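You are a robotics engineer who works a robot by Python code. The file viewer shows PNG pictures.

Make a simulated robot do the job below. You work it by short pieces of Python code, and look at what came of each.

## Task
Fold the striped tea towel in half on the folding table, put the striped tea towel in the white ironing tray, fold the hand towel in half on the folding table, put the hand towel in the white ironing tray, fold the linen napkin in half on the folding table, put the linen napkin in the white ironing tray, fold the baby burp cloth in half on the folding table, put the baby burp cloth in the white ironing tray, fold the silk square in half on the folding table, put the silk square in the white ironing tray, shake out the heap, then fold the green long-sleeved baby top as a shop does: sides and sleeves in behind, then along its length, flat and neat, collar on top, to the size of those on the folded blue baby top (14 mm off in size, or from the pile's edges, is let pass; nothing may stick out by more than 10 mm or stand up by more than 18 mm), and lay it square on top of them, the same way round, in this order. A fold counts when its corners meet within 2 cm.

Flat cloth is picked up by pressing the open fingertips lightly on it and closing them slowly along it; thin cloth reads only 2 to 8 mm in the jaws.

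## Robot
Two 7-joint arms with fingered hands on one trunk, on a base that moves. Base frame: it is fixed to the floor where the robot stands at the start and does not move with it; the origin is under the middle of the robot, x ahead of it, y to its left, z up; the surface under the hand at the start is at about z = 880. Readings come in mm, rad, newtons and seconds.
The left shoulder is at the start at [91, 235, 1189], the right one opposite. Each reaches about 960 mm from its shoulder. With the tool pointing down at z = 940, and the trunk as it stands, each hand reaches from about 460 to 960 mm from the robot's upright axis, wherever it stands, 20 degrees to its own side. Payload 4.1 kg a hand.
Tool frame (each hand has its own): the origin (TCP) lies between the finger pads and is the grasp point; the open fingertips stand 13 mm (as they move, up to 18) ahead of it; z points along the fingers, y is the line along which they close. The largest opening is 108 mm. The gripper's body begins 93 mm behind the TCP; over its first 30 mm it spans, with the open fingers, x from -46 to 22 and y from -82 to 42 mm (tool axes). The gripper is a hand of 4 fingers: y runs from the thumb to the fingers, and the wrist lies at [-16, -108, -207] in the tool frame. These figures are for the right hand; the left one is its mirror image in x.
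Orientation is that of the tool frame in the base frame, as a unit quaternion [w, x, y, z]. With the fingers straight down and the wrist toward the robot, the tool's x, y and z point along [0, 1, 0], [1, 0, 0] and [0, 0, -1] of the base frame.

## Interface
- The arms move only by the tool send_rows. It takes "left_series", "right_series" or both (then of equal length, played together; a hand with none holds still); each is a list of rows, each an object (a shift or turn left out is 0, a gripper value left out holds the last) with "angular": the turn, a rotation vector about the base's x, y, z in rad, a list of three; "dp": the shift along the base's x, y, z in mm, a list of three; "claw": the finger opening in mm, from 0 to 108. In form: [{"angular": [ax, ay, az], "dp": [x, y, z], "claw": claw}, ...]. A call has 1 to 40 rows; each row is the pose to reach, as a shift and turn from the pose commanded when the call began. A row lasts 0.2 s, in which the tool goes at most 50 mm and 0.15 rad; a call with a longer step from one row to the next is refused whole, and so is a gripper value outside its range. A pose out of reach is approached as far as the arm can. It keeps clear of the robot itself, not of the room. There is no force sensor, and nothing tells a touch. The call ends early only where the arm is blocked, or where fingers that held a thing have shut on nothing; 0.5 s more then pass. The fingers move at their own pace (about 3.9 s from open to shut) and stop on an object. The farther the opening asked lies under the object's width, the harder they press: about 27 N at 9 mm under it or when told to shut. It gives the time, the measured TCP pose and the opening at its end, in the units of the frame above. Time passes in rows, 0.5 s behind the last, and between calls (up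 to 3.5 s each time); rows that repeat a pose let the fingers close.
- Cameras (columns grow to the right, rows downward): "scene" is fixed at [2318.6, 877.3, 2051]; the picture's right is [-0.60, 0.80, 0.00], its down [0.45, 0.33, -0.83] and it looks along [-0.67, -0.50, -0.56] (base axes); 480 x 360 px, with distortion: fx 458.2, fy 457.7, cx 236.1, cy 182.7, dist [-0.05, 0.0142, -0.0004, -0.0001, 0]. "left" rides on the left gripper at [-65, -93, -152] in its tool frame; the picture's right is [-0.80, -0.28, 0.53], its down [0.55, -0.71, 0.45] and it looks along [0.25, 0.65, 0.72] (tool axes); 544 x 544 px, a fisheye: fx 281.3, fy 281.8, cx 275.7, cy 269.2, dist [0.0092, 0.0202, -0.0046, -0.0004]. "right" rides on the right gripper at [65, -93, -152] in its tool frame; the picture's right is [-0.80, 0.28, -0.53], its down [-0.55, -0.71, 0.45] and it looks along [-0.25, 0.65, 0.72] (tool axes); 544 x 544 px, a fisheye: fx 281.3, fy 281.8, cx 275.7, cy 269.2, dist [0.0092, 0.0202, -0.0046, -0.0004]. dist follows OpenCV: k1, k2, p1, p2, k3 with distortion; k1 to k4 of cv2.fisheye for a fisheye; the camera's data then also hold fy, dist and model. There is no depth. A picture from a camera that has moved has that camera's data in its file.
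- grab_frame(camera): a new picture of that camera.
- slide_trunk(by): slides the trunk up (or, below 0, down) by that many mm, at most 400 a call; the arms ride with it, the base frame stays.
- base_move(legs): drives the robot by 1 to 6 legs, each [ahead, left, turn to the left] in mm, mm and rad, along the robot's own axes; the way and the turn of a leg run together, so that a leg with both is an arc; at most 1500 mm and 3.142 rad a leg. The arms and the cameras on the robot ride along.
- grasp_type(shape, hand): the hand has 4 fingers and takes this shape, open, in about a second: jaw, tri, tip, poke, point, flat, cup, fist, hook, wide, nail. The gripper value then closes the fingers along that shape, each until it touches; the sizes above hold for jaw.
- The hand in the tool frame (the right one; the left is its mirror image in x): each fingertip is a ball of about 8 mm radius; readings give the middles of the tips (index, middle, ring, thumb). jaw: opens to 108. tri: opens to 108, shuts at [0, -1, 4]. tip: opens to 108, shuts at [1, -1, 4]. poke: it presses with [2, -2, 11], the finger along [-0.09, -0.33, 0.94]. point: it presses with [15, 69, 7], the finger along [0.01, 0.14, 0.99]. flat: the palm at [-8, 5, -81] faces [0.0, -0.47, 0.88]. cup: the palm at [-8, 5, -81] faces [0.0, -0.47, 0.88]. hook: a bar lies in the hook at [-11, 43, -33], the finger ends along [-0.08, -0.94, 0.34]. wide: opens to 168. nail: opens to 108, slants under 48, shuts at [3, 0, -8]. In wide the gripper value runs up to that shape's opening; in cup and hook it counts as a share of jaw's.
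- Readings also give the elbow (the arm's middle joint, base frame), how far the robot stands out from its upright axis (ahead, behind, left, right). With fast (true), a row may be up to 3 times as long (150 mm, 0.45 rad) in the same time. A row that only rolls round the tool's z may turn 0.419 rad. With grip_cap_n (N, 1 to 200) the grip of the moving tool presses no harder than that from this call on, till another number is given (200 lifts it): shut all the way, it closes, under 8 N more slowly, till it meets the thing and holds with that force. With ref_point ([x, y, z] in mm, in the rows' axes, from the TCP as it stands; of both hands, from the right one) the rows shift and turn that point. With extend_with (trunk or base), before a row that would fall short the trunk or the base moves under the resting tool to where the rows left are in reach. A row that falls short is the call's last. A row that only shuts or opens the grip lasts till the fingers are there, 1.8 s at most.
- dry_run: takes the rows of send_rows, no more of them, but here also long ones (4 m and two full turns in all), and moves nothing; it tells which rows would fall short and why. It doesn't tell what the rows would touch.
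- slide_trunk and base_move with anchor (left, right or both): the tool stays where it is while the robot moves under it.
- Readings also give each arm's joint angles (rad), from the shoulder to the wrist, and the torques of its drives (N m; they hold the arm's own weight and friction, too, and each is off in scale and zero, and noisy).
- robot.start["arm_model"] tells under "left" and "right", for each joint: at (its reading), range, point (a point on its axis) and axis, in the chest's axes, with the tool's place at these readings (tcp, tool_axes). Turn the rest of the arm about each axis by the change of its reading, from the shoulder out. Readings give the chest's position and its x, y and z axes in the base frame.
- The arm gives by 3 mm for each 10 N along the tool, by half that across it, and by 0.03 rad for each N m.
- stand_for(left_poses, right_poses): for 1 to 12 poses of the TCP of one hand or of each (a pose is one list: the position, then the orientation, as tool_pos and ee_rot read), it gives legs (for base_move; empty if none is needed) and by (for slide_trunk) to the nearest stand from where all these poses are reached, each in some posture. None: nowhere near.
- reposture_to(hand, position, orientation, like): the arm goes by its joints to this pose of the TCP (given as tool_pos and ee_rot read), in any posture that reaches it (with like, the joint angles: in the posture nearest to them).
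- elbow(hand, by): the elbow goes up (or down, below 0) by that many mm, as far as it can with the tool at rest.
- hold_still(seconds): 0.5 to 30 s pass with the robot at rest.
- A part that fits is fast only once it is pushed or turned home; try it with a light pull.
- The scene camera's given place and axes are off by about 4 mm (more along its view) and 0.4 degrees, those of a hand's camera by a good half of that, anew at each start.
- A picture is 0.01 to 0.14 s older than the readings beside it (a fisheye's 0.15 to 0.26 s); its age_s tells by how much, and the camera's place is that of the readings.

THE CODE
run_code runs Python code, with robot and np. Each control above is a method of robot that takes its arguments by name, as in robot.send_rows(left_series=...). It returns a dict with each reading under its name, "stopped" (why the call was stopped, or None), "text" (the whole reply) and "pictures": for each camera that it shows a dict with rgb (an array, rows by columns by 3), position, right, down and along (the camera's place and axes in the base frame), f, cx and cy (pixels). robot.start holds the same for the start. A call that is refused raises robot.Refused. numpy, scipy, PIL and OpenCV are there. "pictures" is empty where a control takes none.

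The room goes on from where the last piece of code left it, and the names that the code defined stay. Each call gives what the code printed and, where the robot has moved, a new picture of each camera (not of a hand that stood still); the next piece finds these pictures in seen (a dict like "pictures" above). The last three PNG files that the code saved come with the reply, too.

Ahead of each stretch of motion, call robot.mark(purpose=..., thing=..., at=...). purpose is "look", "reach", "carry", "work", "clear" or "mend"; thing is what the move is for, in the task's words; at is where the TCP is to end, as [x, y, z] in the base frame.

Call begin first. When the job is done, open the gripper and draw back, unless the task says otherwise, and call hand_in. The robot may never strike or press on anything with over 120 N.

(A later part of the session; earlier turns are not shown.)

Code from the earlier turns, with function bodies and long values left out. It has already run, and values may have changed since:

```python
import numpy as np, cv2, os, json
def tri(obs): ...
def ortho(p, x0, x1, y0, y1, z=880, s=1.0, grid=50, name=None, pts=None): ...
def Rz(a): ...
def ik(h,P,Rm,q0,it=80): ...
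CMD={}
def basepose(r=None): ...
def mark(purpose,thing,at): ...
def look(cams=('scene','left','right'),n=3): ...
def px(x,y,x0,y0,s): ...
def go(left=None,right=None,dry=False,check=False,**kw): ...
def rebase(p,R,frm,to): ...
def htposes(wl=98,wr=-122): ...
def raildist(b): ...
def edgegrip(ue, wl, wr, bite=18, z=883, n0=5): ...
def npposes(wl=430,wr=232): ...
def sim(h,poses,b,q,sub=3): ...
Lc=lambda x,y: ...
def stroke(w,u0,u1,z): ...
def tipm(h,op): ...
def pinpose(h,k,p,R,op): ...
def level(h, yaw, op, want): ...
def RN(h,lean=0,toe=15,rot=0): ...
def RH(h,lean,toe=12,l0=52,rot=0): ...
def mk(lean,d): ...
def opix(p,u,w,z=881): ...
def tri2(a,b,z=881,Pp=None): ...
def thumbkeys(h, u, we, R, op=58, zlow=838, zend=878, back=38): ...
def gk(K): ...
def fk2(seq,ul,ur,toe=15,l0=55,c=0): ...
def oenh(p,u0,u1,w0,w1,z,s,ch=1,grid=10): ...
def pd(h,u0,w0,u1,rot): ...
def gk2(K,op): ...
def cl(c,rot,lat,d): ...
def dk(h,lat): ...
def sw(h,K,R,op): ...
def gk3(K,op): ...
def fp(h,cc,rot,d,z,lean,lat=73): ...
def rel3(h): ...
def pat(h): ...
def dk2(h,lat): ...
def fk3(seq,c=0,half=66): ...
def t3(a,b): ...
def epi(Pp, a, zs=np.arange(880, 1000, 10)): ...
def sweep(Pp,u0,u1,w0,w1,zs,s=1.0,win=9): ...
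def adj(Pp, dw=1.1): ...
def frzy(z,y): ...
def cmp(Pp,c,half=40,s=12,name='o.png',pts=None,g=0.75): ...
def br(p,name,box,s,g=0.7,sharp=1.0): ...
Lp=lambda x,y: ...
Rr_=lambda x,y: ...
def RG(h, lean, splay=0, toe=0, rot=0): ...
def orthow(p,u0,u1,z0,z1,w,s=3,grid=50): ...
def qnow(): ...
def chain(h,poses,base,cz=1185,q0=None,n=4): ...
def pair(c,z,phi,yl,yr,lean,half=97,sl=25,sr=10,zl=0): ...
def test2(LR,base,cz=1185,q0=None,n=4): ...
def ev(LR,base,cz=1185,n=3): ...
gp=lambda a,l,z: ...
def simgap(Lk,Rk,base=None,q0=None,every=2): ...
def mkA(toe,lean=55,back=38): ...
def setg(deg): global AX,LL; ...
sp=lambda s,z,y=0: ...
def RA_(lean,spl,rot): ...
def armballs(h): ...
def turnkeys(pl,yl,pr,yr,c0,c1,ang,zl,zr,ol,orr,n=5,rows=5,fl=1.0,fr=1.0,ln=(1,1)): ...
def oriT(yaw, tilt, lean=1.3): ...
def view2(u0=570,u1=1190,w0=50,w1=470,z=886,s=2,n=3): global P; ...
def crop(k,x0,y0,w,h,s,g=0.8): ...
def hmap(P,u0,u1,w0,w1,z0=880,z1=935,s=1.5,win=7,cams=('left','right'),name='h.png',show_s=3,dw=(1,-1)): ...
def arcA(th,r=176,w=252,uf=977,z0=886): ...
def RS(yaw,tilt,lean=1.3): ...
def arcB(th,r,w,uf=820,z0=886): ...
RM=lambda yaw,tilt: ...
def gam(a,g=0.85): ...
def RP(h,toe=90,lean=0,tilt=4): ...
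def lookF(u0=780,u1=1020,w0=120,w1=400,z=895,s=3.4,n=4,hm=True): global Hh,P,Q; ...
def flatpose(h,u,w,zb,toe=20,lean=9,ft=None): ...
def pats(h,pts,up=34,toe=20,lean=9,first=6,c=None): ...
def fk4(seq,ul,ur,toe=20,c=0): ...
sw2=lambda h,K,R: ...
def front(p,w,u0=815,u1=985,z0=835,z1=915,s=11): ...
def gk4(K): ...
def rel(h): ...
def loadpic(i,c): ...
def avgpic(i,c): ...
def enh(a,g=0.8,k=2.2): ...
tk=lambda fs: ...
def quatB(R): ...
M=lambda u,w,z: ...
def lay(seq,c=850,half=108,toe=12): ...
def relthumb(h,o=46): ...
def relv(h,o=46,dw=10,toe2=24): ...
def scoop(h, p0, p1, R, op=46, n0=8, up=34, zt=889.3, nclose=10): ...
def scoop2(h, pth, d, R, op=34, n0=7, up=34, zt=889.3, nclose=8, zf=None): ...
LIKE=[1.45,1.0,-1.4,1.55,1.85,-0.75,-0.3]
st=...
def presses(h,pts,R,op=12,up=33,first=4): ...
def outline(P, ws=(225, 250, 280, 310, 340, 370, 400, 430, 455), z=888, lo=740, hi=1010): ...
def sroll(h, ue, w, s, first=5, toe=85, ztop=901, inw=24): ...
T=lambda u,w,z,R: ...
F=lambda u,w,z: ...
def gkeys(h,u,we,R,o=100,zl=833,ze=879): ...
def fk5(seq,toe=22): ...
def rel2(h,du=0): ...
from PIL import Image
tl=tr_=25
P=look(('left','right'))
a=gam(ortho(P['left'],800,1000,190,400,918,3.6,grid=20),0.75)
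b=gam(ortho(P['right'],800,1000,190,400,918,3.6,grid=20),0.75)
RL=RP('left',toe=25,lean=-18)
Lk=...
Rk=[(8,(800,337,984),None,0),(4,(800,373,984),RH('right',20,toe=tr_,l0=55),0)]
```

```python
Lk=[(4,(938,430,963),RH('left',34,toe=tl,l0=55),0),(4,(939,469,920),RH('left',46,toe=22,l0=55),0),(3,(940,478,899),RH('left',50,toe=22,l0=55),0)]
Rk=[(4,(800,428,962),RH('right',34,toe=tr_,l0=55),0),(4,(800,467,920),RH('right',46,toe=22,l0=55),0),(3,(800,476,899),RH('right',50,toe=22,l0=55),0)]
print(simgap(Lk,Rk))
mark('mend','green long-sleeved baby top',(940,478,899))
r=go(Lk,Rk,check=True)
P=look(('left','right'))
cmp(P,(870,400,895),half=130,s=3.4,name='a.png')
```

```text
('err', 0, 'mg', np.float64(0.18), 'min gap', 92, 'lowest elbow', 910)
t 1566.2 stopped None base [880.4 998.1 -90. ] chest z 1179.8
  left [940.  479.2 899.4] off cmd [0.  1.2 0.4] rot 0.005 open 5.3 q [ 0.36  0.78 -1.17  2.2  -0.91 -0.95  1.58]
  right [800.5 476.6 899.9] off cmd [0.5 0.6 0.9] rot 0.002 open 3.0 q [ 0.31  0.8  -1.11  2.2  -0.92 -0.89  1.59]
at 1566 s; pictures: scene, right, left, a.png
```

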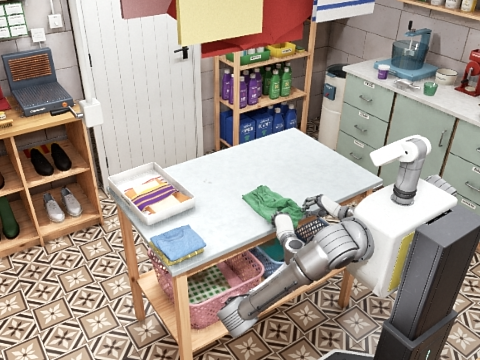

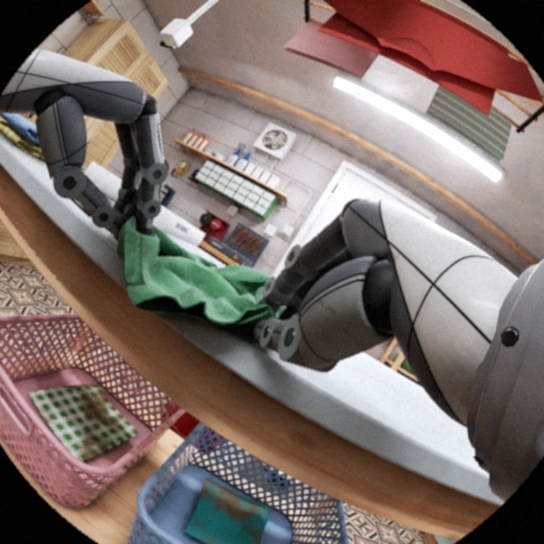

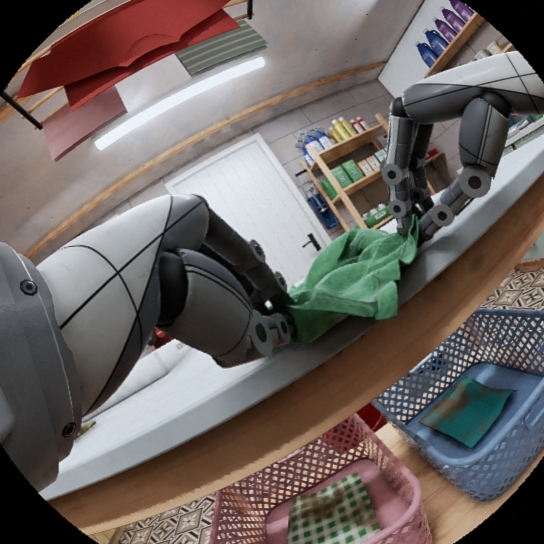

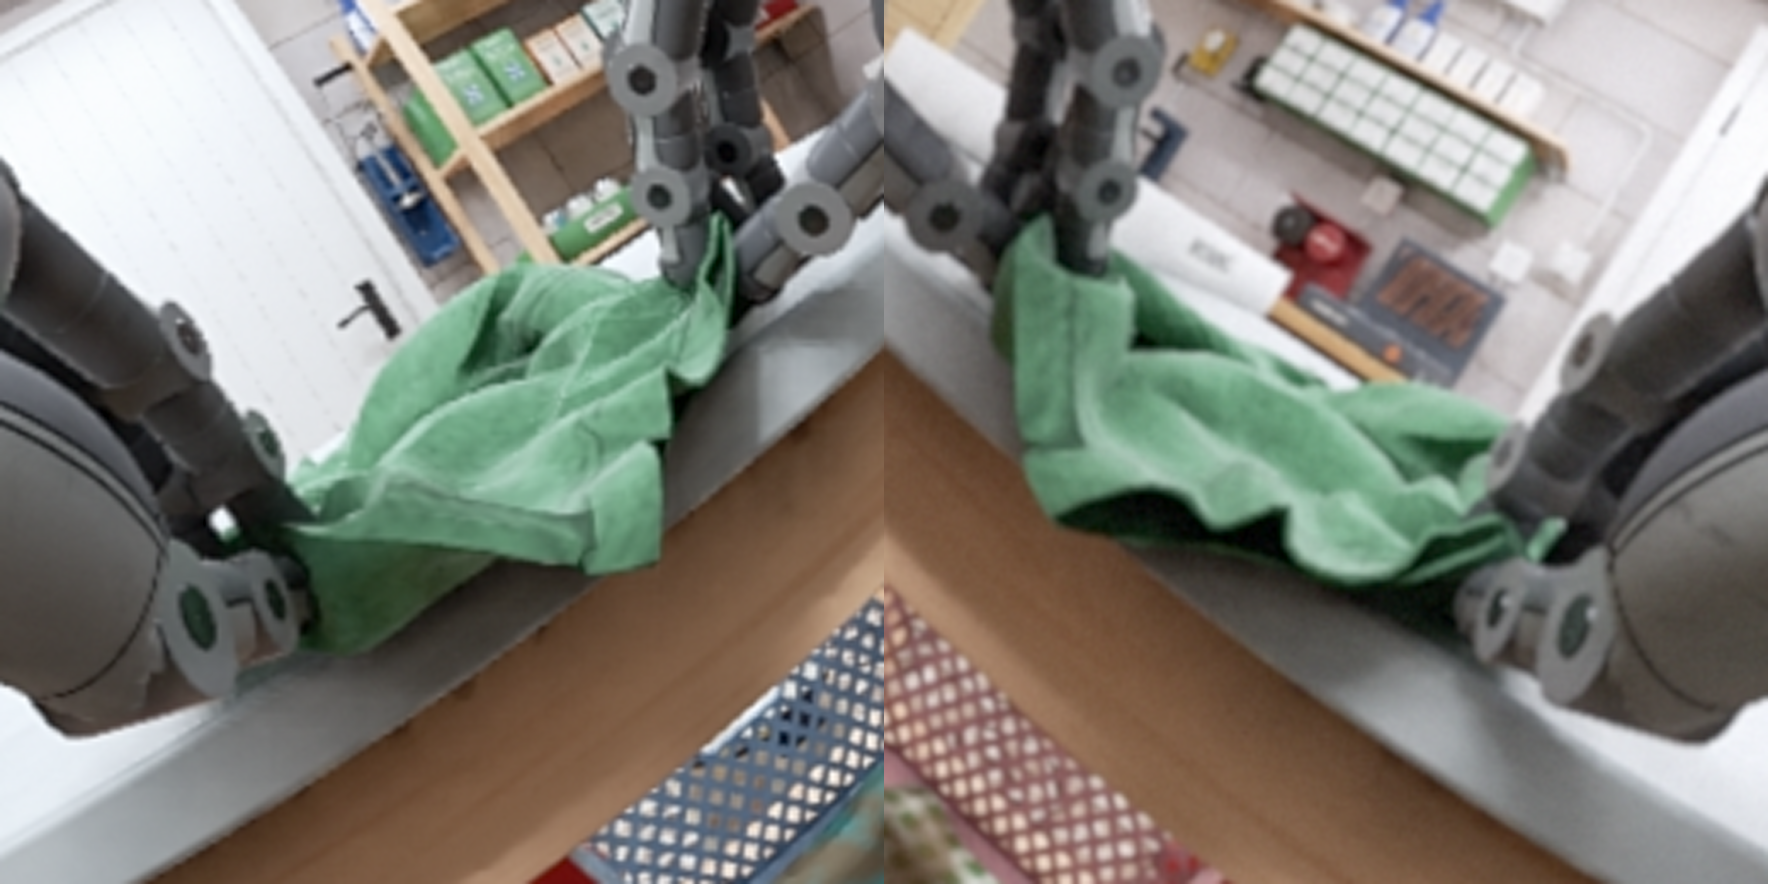

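```python
R0=CMD['left'][1]
Lk=[(8,(942,482,897),None,46),(3,(962,512,897),None,48),(4,(1005,515,945),RN('left',30,40),48),(6,(1000,440,995),RN('left',3,72),48)]
print(simgap(Lk,None))
mark('mend','green long-sleeved baby top',(1000,440,995))
r=go(Lk,None,check=True)
P=look()
a=gam(ortho(P['left'],760,1000,180,540,895,3.6,grid=20),0.75)
Image.fromarray(a).save('a.png')
```

```text
('err', 0, 'mg', np.float64(0.06), 'min gap', 93, 'lowest elbow', 911)
t 1572.7 stopped None base [880.4 998.1 -90. ] chest z 1179.5
  left [1001.3  440.1  995.7] off cmd [1.3 0.1 0.7] rot 0.007 open 45.8 q [ 1.98  1.17 -2.06  2.2   1.92 -0.3  -0.16]
  right [801.3 476.4 900. ] off cmd [1.3 0.4 1. ] rot 0.002 open 3.1 q [ 0.31  0.81 -1.11  2.2  -0.92 -0.89  1.59]
at 1573 s; pictures: scene, left, a.png
```

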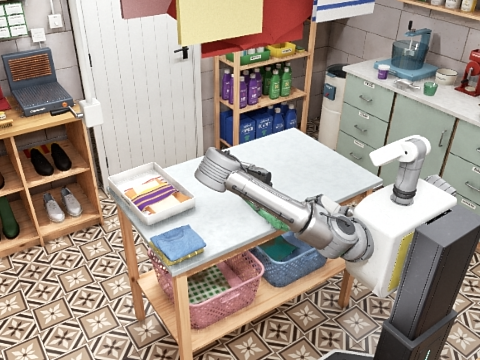

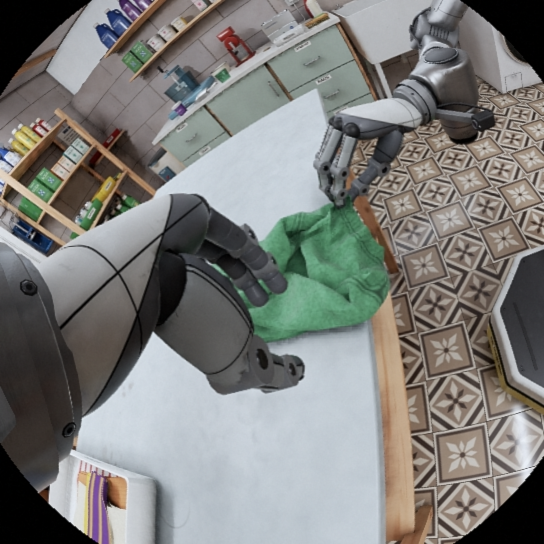

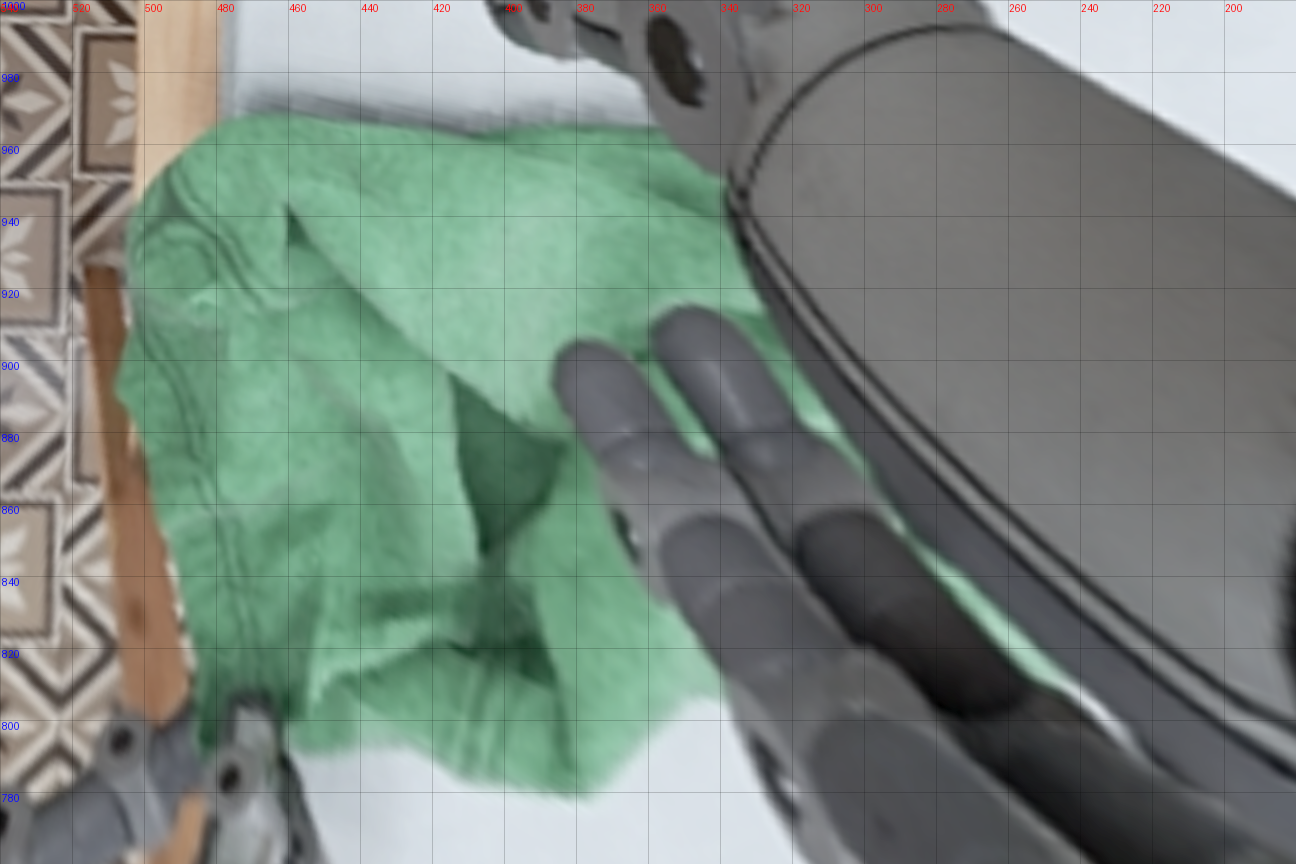

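```python
Image.fromarray(crop('left',235,170,180,180,7,0.8)).save('a.png')
Image.fromarray(crop('right',90,180,220,180,5,0.8)).save('b.png')
print(np.round(P['left']['position']),np.round(P['right']['position']), st.keys())
```

```text
[1078.  532. 1142.] [795. 663. 928.] dict_keys(['stopped', 'text', 'time_s', 'left_tool_pos', 'left_ee_rot', 'left_opening', 'left_shape', 'left_fingertips', 'left_joint angles', 'left_joint torques', 'left_elbow', 'right_tool_pos', 'right_ee_rot', 'right_opening', 'right_shape', 'right_fingertips', 'right_joint angles', 'right_joint torques', 'right_elbow', "left joints allow a turn about the tool's z of", 'trunk travel left (down, up)', 'robot x, y, heading', 'stands out', 'chest position', 'chest axes', 'pictures'])
at 1573 s; pictures: a.png, b.png
```

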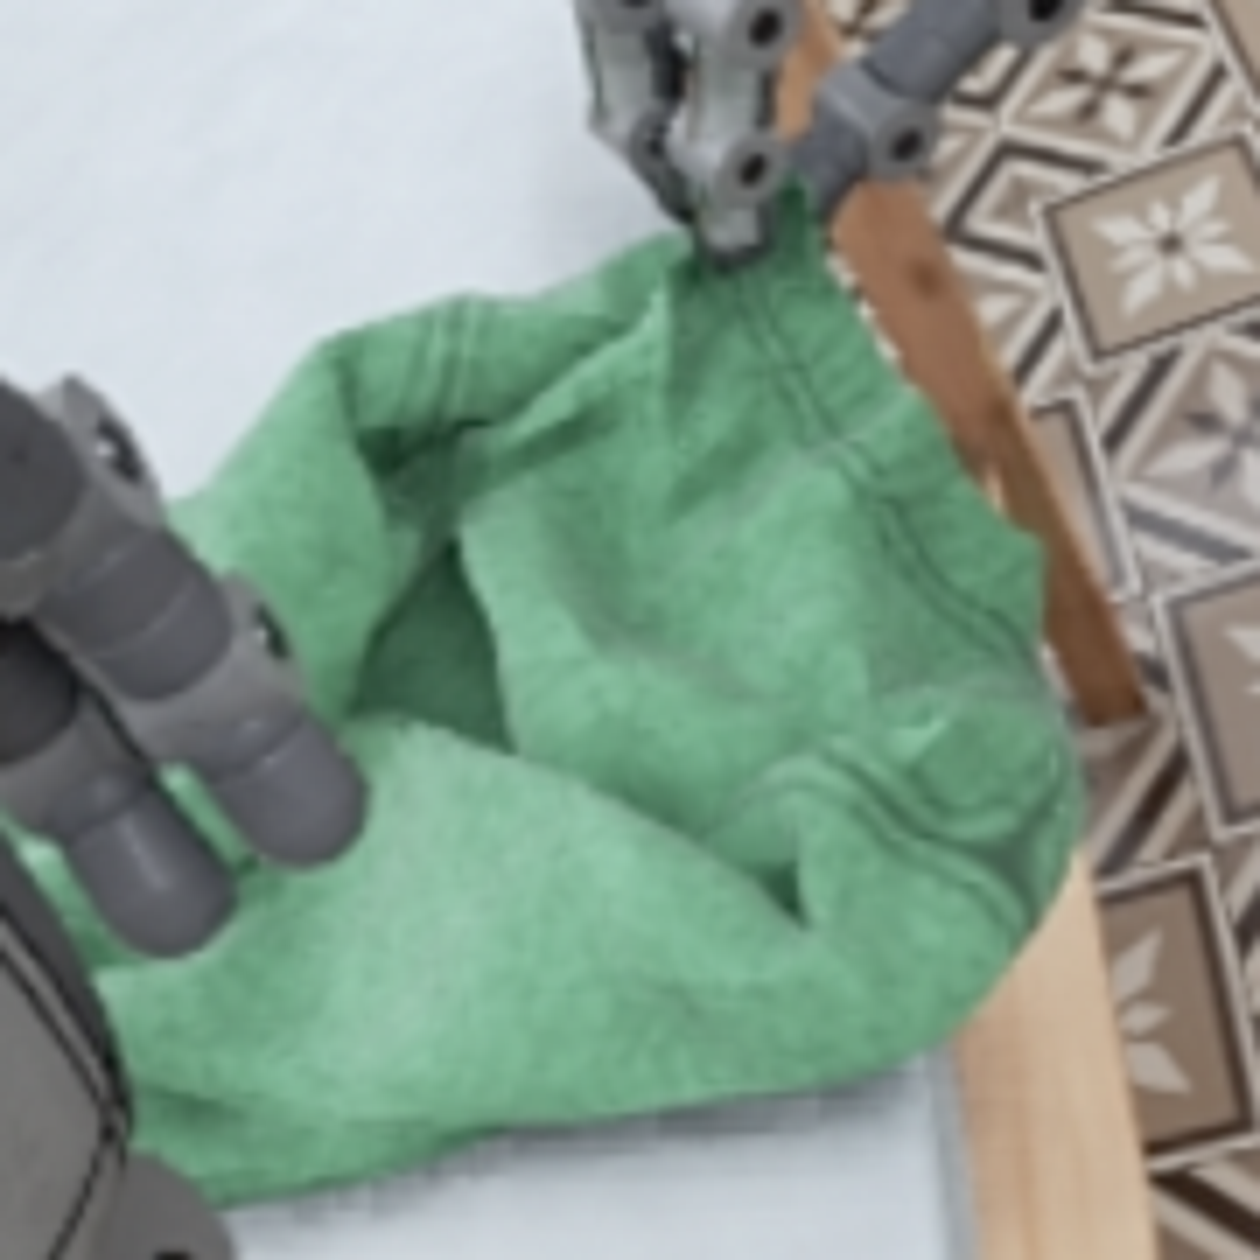

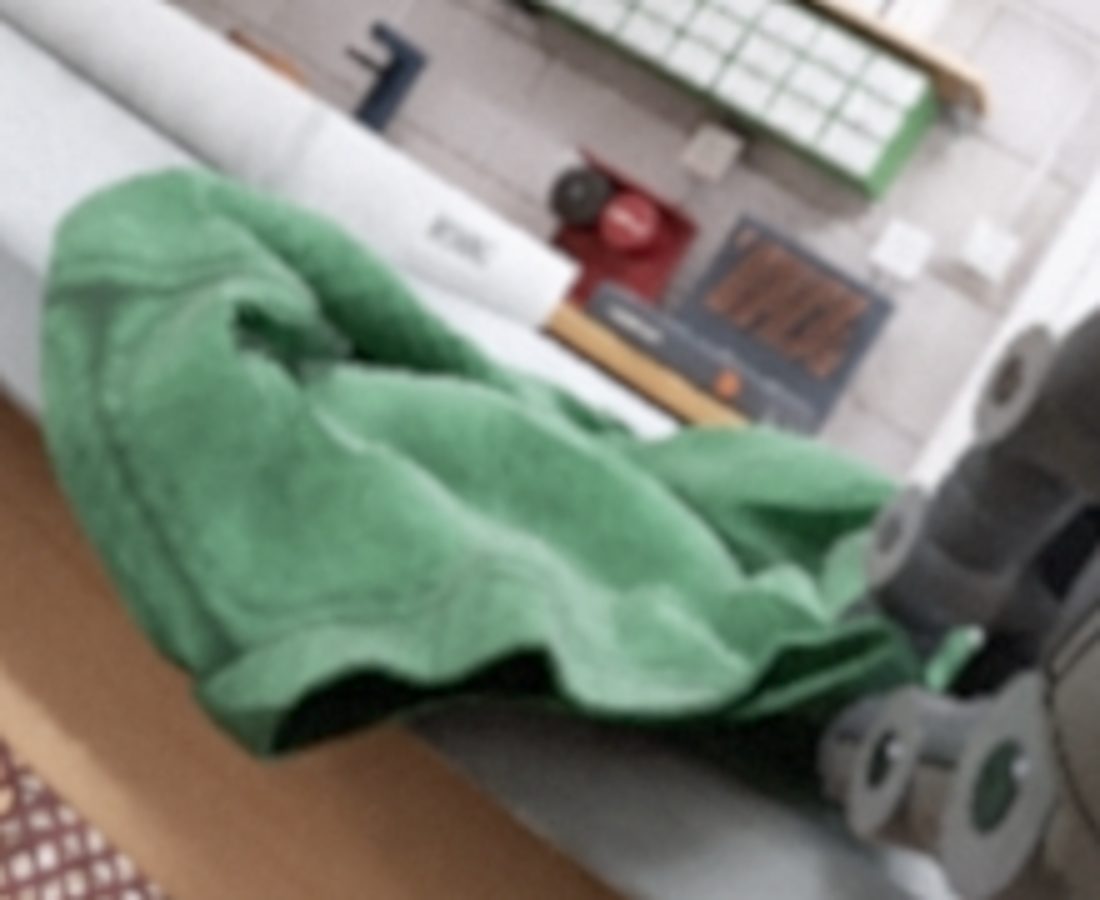

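```python
def t4(a,b,oa=(235,170,7),ob=(90,180,5),Pp=None):
    Pp=Pp or P; X,e=tri([(Pp['left'],px(*a,*oa)),(Pp['right'],px(*b,*ob))]); return np.round(X,1),e
for n,a,b in (('tip',(1040,880),(95,300)),('neckB outer',(1050,690),(205,685)),('neckB inner',(1040,545),(265,755)),('arm in',(820,750),(300,295)),('notch',(800,910),(215,215)),('dimple',(930,740),(245,320)),('bump',(850,450),(540,560)),('Aside',(660,290),(680,590)),('A elbow',(330,345),(890,490))): print(n,t4(a,b))
```

```text
tip (array([939.3, 492.4, 885.2]), [2.6, 2.6])
neckB outer (array([886.7, 496.8, 852.1]), [2.6, 2.6])
neckB inner (array([865.3, 505.3, 857.4]), [2.1, 2.1])
arm in (array([919.1, 468.7, 902.5]), [0.2, 0.2])
notch (array([945.8, 463.1, 904.7]), [0.4, 0.4])
dimple (array([917.7, 483.2, 895.6]), [1.6, 1.6])
bump (array([856.9, 480.7, 892.7]), [0.6, 0.6])
Aside (array([834.1, 462.4, 906.7]), [11.2, 11.2])
A elbow (array([828.6, 403.4, 929.6]), [4.1, 4.1])
at 1573 s; pictures: none, as the robot has not moved
```

```python
Rk=[(5,(801,512,888),RH('right',52,toe=22,l0=55),0),(8,(801,513,884),None,42),(3,(790,545,888),None,44),(4,(762,525,945),RN('right',32,34),40),(6,(755,345,1000),RN('right',3,56),24)]
Lk=[(16,None,None,46),(10,(1005,345,1000),RN('left',3,56),30)]
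print(simgap(Lk,Rk))
mark('mend','green long-sleeved baby top',(755,345,1000))
r=go(Lk,Rk,check=True)
P=look(); PO1=P
a=gam(ortho(P['left'],760,1000,180,540,895,2.5,grid=20),0.75); b=gam(ortho(P['right'],760,1000,180,540,895,2.5,grid=20),0.75)
Image.fromarray(np.hstack([a,b])).save('a.png')
```

```text
('err', 0, 'mg', np.float64(0.03), 'min gap', 166, 'lowest elbow', 903)
t 1581.0 stopped None base [880.4 998.1 -90. ] chest z 1179.8
  left [1005.3  346.2 1000.1] off cmd [0.3 1.2 0.1] rot 0.003 open 32.0 q [ 2.07  1.   -2.24  1.98  1.88 -0.17  0.12]
  right [ 755.7  345.3 1000.4] off cmd [0.7 0.3 0.4] rot 0.002 open 23.1 q [ 2.09  0.96 -2.49  1.87  0.45  0.16  1.49]
at 1581 s; pictures: scene, right, left, a.png
```

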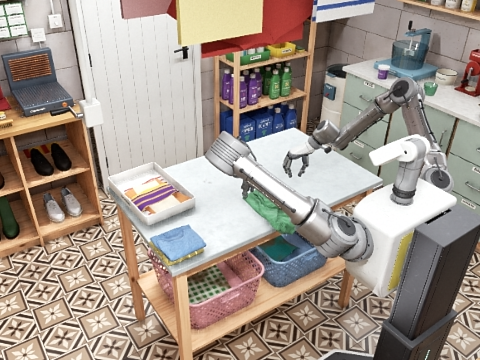

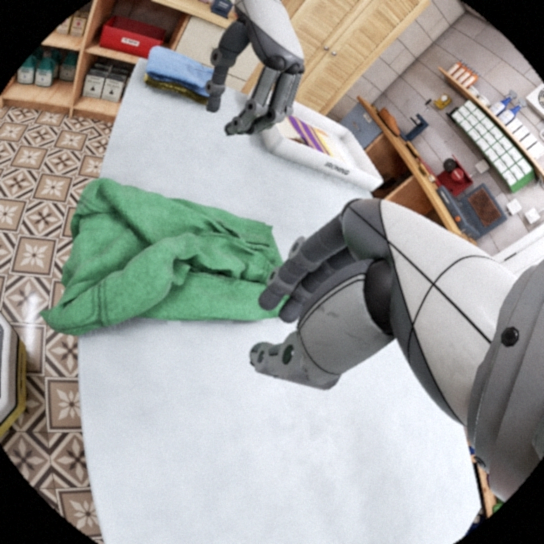

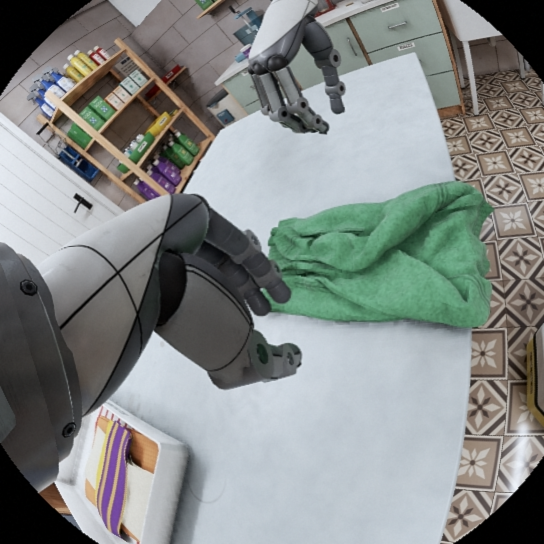

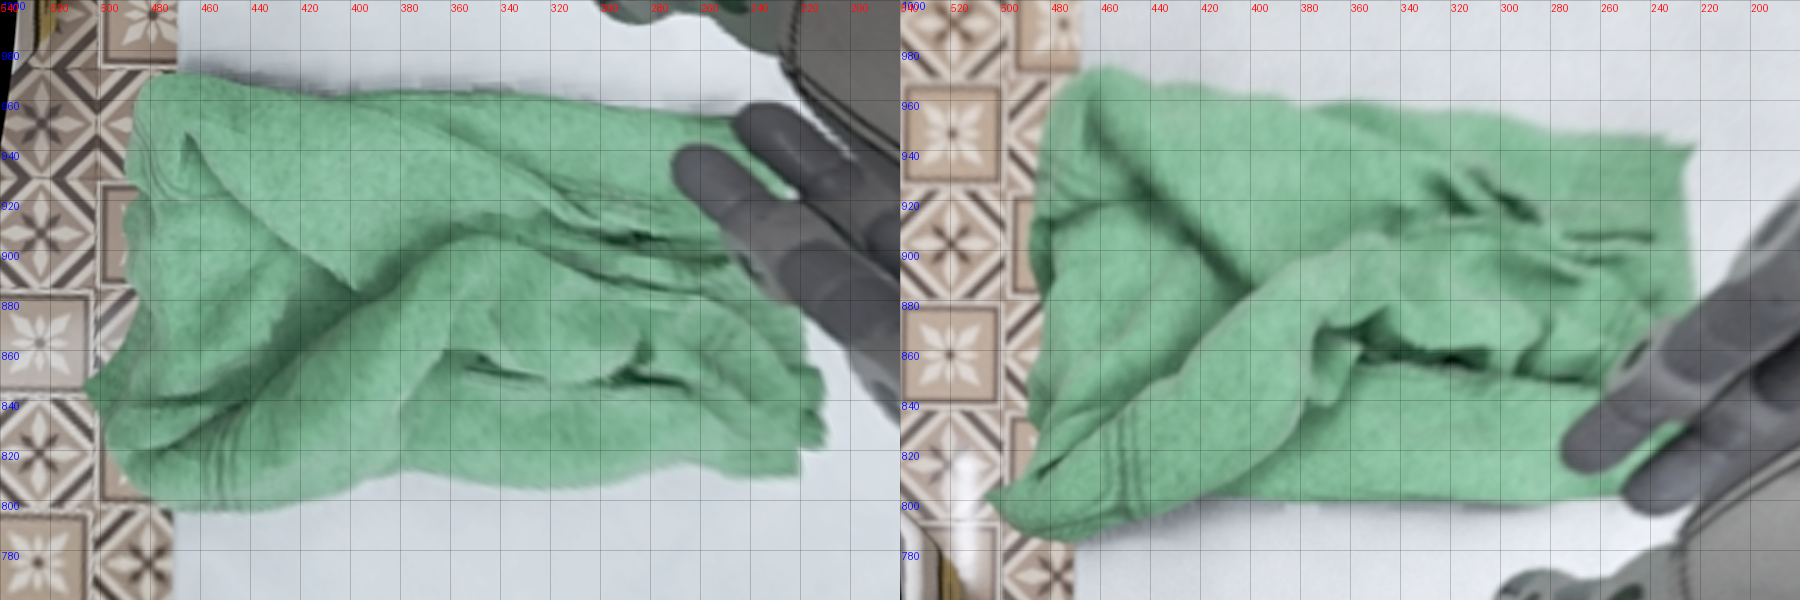

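```python
Hh,Qq=hmap(P,770,990,220,520,z0=870,z1=930,show_s=4)
cmp(P,(880,420,895),half=105,s=4.2,name='a.png')
print(LIKE)
```

```text
[1.45, 1.0, -1.4, 1.55, 1.85, -0.75, -0.3]
at 1581 s; pictures: h.png, a.png
```

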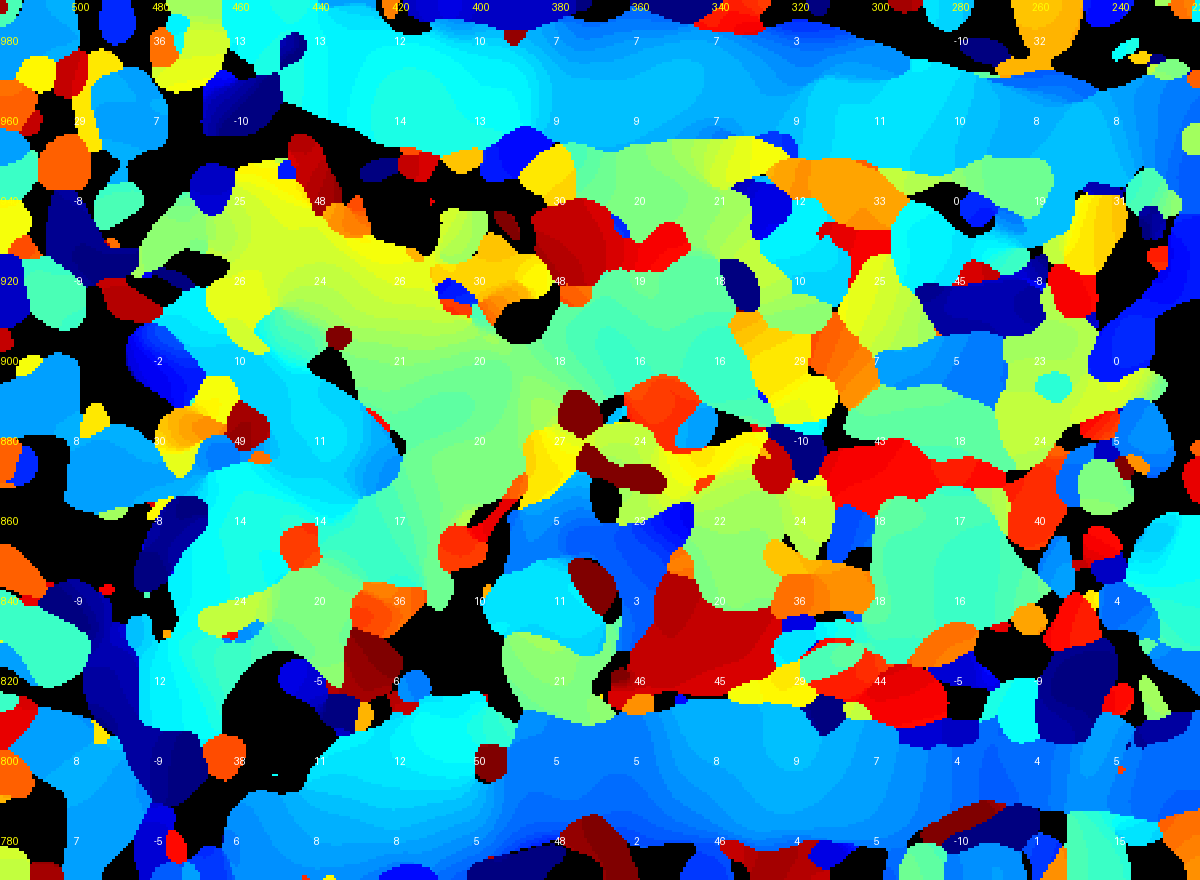

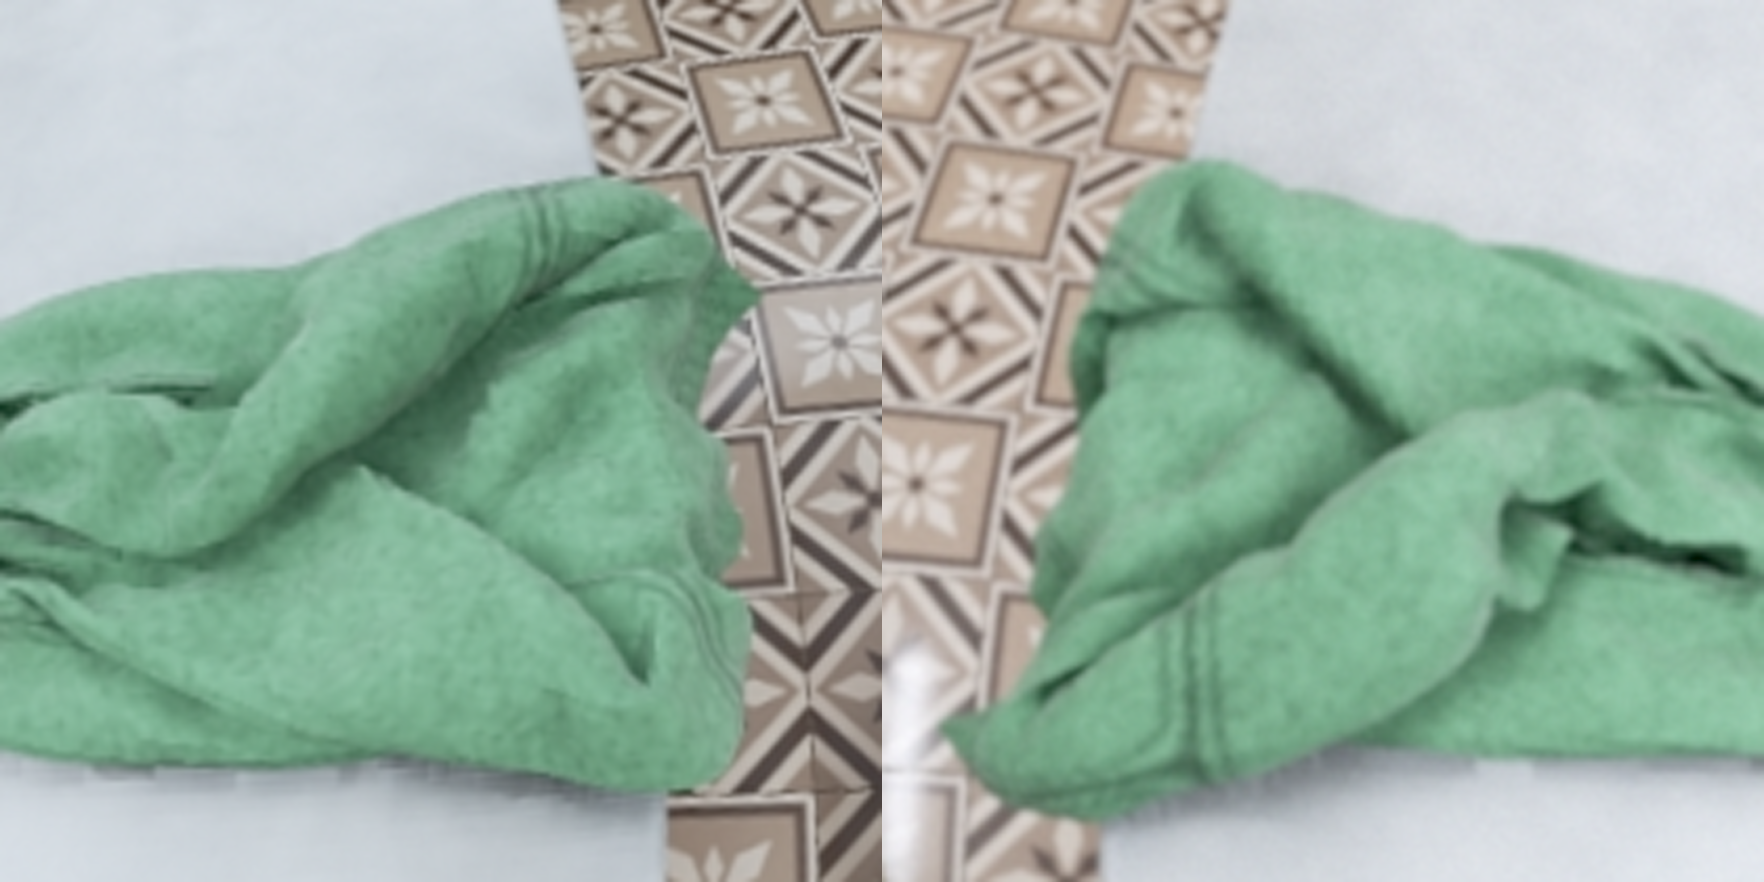

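```python
RL=RN('left',-4,92)
p0=(934,444,958)
print(np.round(np.array((930,444,904.))+tipm('left',44)@RL.T,1).tolist())
b=basepose(); cz=st['chest position'][2]; Rb=Rz(np.radians(b[2]))
for q0 in (LIKE, qnow()['left']):
    q=np.array(q0,float)
    for p in (p0,(930,444,904),(868,446,905)):
        q,ep,er,mg,el=ik('left',Rb.T@(np.array(p,float)-[b[0],b[1],cz])-[5,0,0],Rb.T@RL,q,80); print(p,np.round(q,2),round(ep,1),round(mg,2),round(el[2]+cz))
```

```text
[[901.1, 454.0, 897.9], [900.0, 435.0, 897.9], [899.1, 417.1, 901.9], [960.2, 440.7, 903.5]]
(934, 444, 958) [ 1.49  0.96 -1.43  2.03  1.8  -0.83 -0.33] 0.0 0.48 1243
(930, 444, 904) [ 1.42  0.91 -1.49  2.01  1.69 -0.77 -0.32] 0.0 0.51 1212
(868, 446, 905) [ 1.45  0.78 -1.5   1.96  1.62 -0.76 -0.19] 0.0 0.55 1207
(934, 444, 958) [ 1.6   0.96 -1.57  2.03  1.87 -0.73 -0.37] 0.0 0.49 1275
(930, 444, 904) [ 1.53  0.91 -1.63  2.01  1.76 -0.66 -0.34] 0.0 0.51 1244
(868, 446, 905) [ 1.56  0.78 -1.63  1.96  1.69 -0.65 -0.2 ] 0.0 0.55 1241
at 1581 s; pictures: none, as the robot has not moved
```

```python
Lk=[(8,(936,438,950),RL,44),(4,(930,444,904),None,44),(9,(934,444,903.5),None,0),(3,None,None,0)]
print(simgap(Lk,None))
mark('mend','green long-sleeved baby top',(934,444,903.5))
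r=go(Lk,None,check=True,grip_cap_n=12)
P=look(('left','right'))
cmp(P,(925,440,900),half=70,s=6.3,name='a.png')
```

```text
('err', 0, 'mg', np.float64(0.16), 'min gap', 117, 'lowest elbow', 1232)
t 1587.7 stopped None base [880.4 998.1 -90. ] chest z 1179.2
  left [934.  444.8 903.8] off cmd [0.  0.8 0.3] rot 0.004 open 12.3 q [ 1.76  0.89 -1.9   2.02  1.96 -0.45 -0.46]
  right [ 755.4  345.5 1000.5] off cmd [0.4 0.5 0.5] rot 0.002 open 23.1 q [ 2.09  0.96 -2.49  1.87  0.45  0.16  1.49]
at 1590 s; pictures: scene, left, a.png
```

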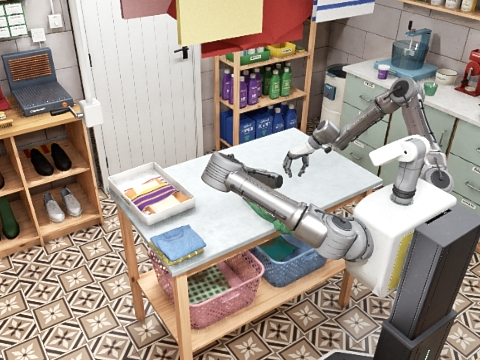

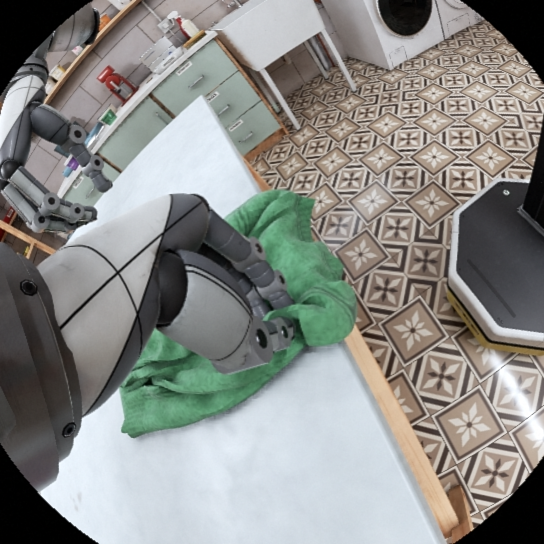

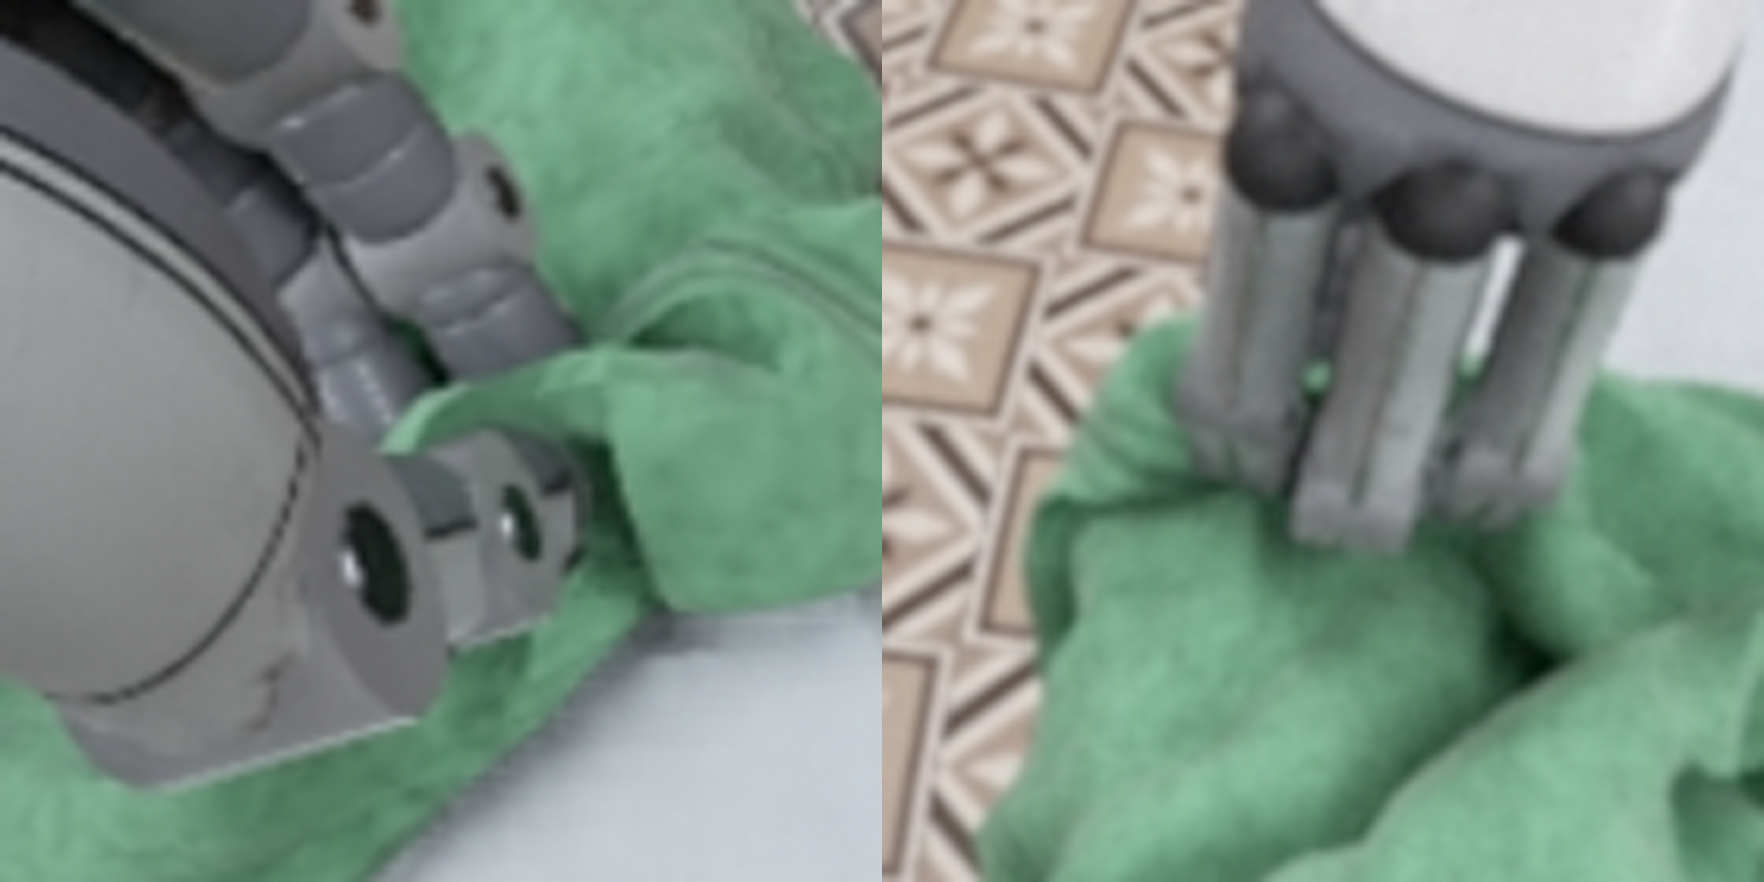

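```python
Lk=[(4,(930,444,932),None,0),(4,(903,444,946),None,0)]
mark('mend','green long-sleeved baby top',(868,444,908))
r=go(Lk,None,check=True)
P=look(('left','right'))
cmp(P,(905,440,905),half=90,s=4.9,name='a.png')
```

```text
t 1592.7 stopped None base [880.4 998.1 -90. ] chest z 1179.6
  left [903.1 444.3 946.8] off cmd [0.1 0.3 0.8] rot 0.005 open 12.2 q [ 1.83  0.86 -1.85  2.01  2.02 -0.5  -0.41]
  right [ 755.3  345.5 1000.4] off cmd [0.3 0.5 0.4] rot 0.002 open 23.1 q [ 2.09  0.96 -2.49  1.87  0.45  0.16  1.49]
at 1593 s; pictures: scene, left, a.png
```

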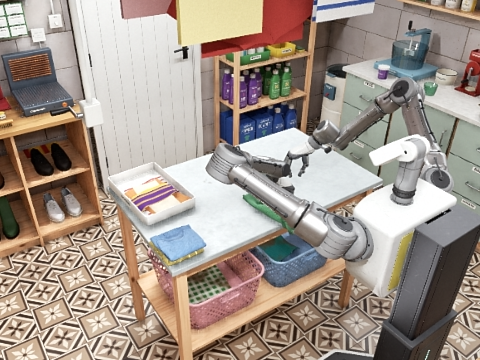

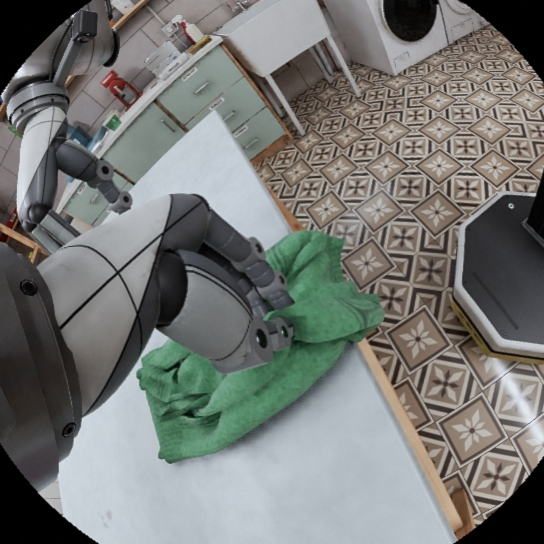

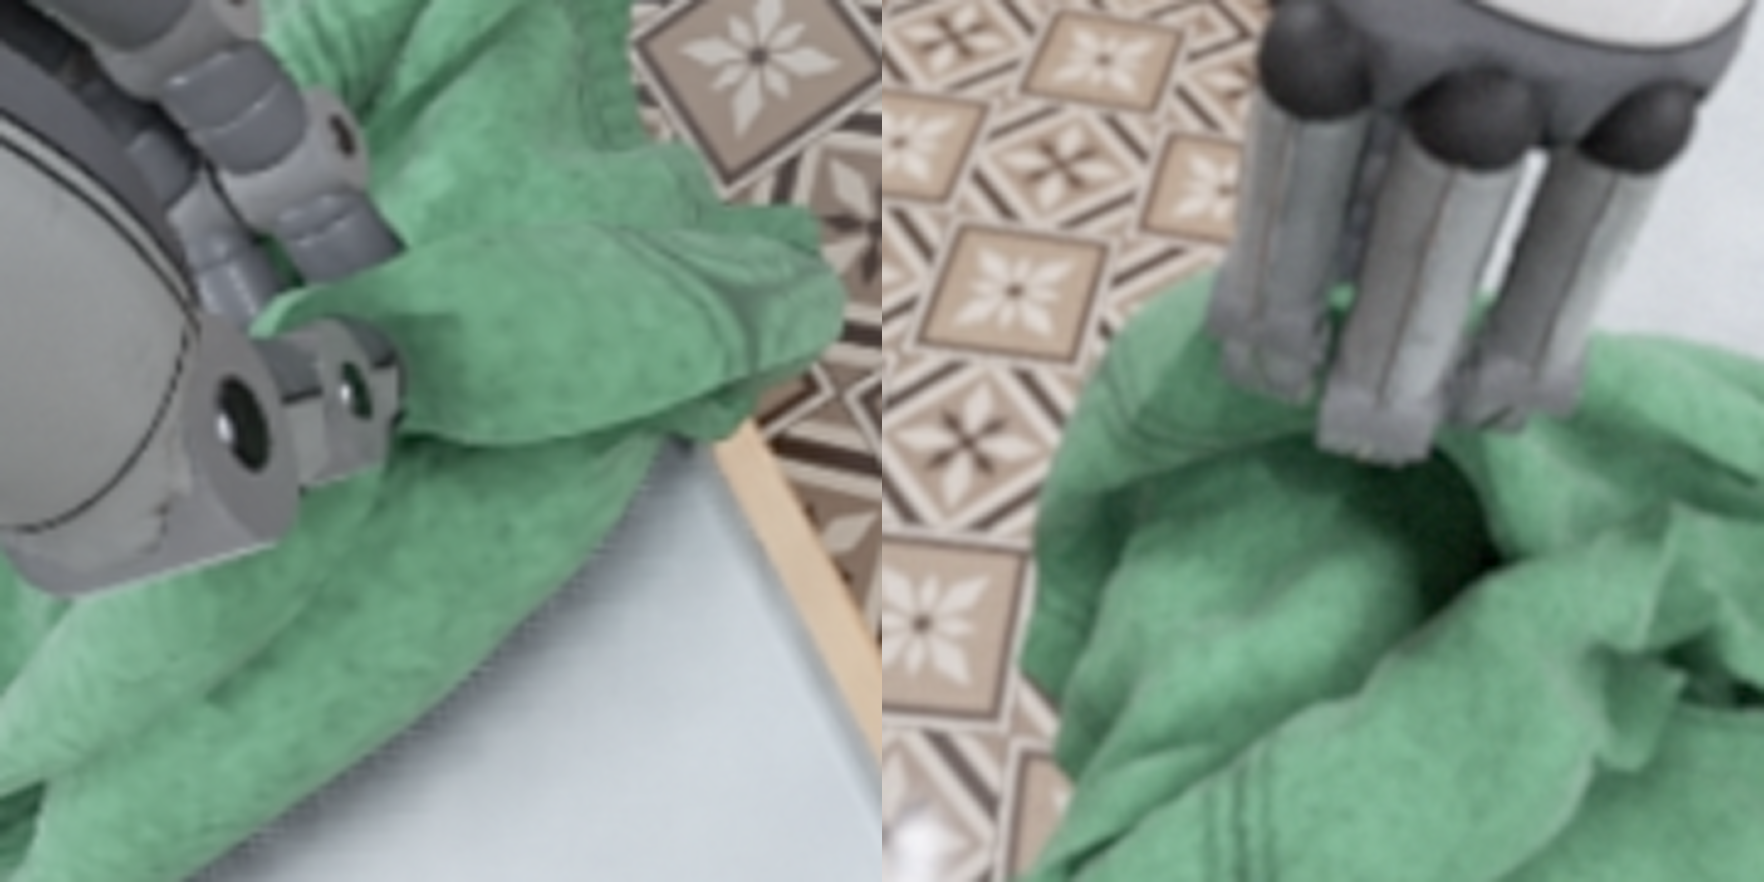

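```python
a=gam(ortho(P['left'],780,1000,200,540,886,2.6,grid=20),0.75); b=gam(ortho(P['right'],780,1000,200,540,886,2.6,grid=20),0.75)
Image.fromarray(np.hstack([a,b])).save('a.png')
```

```text
at 1593 s; pictures: a.png
```

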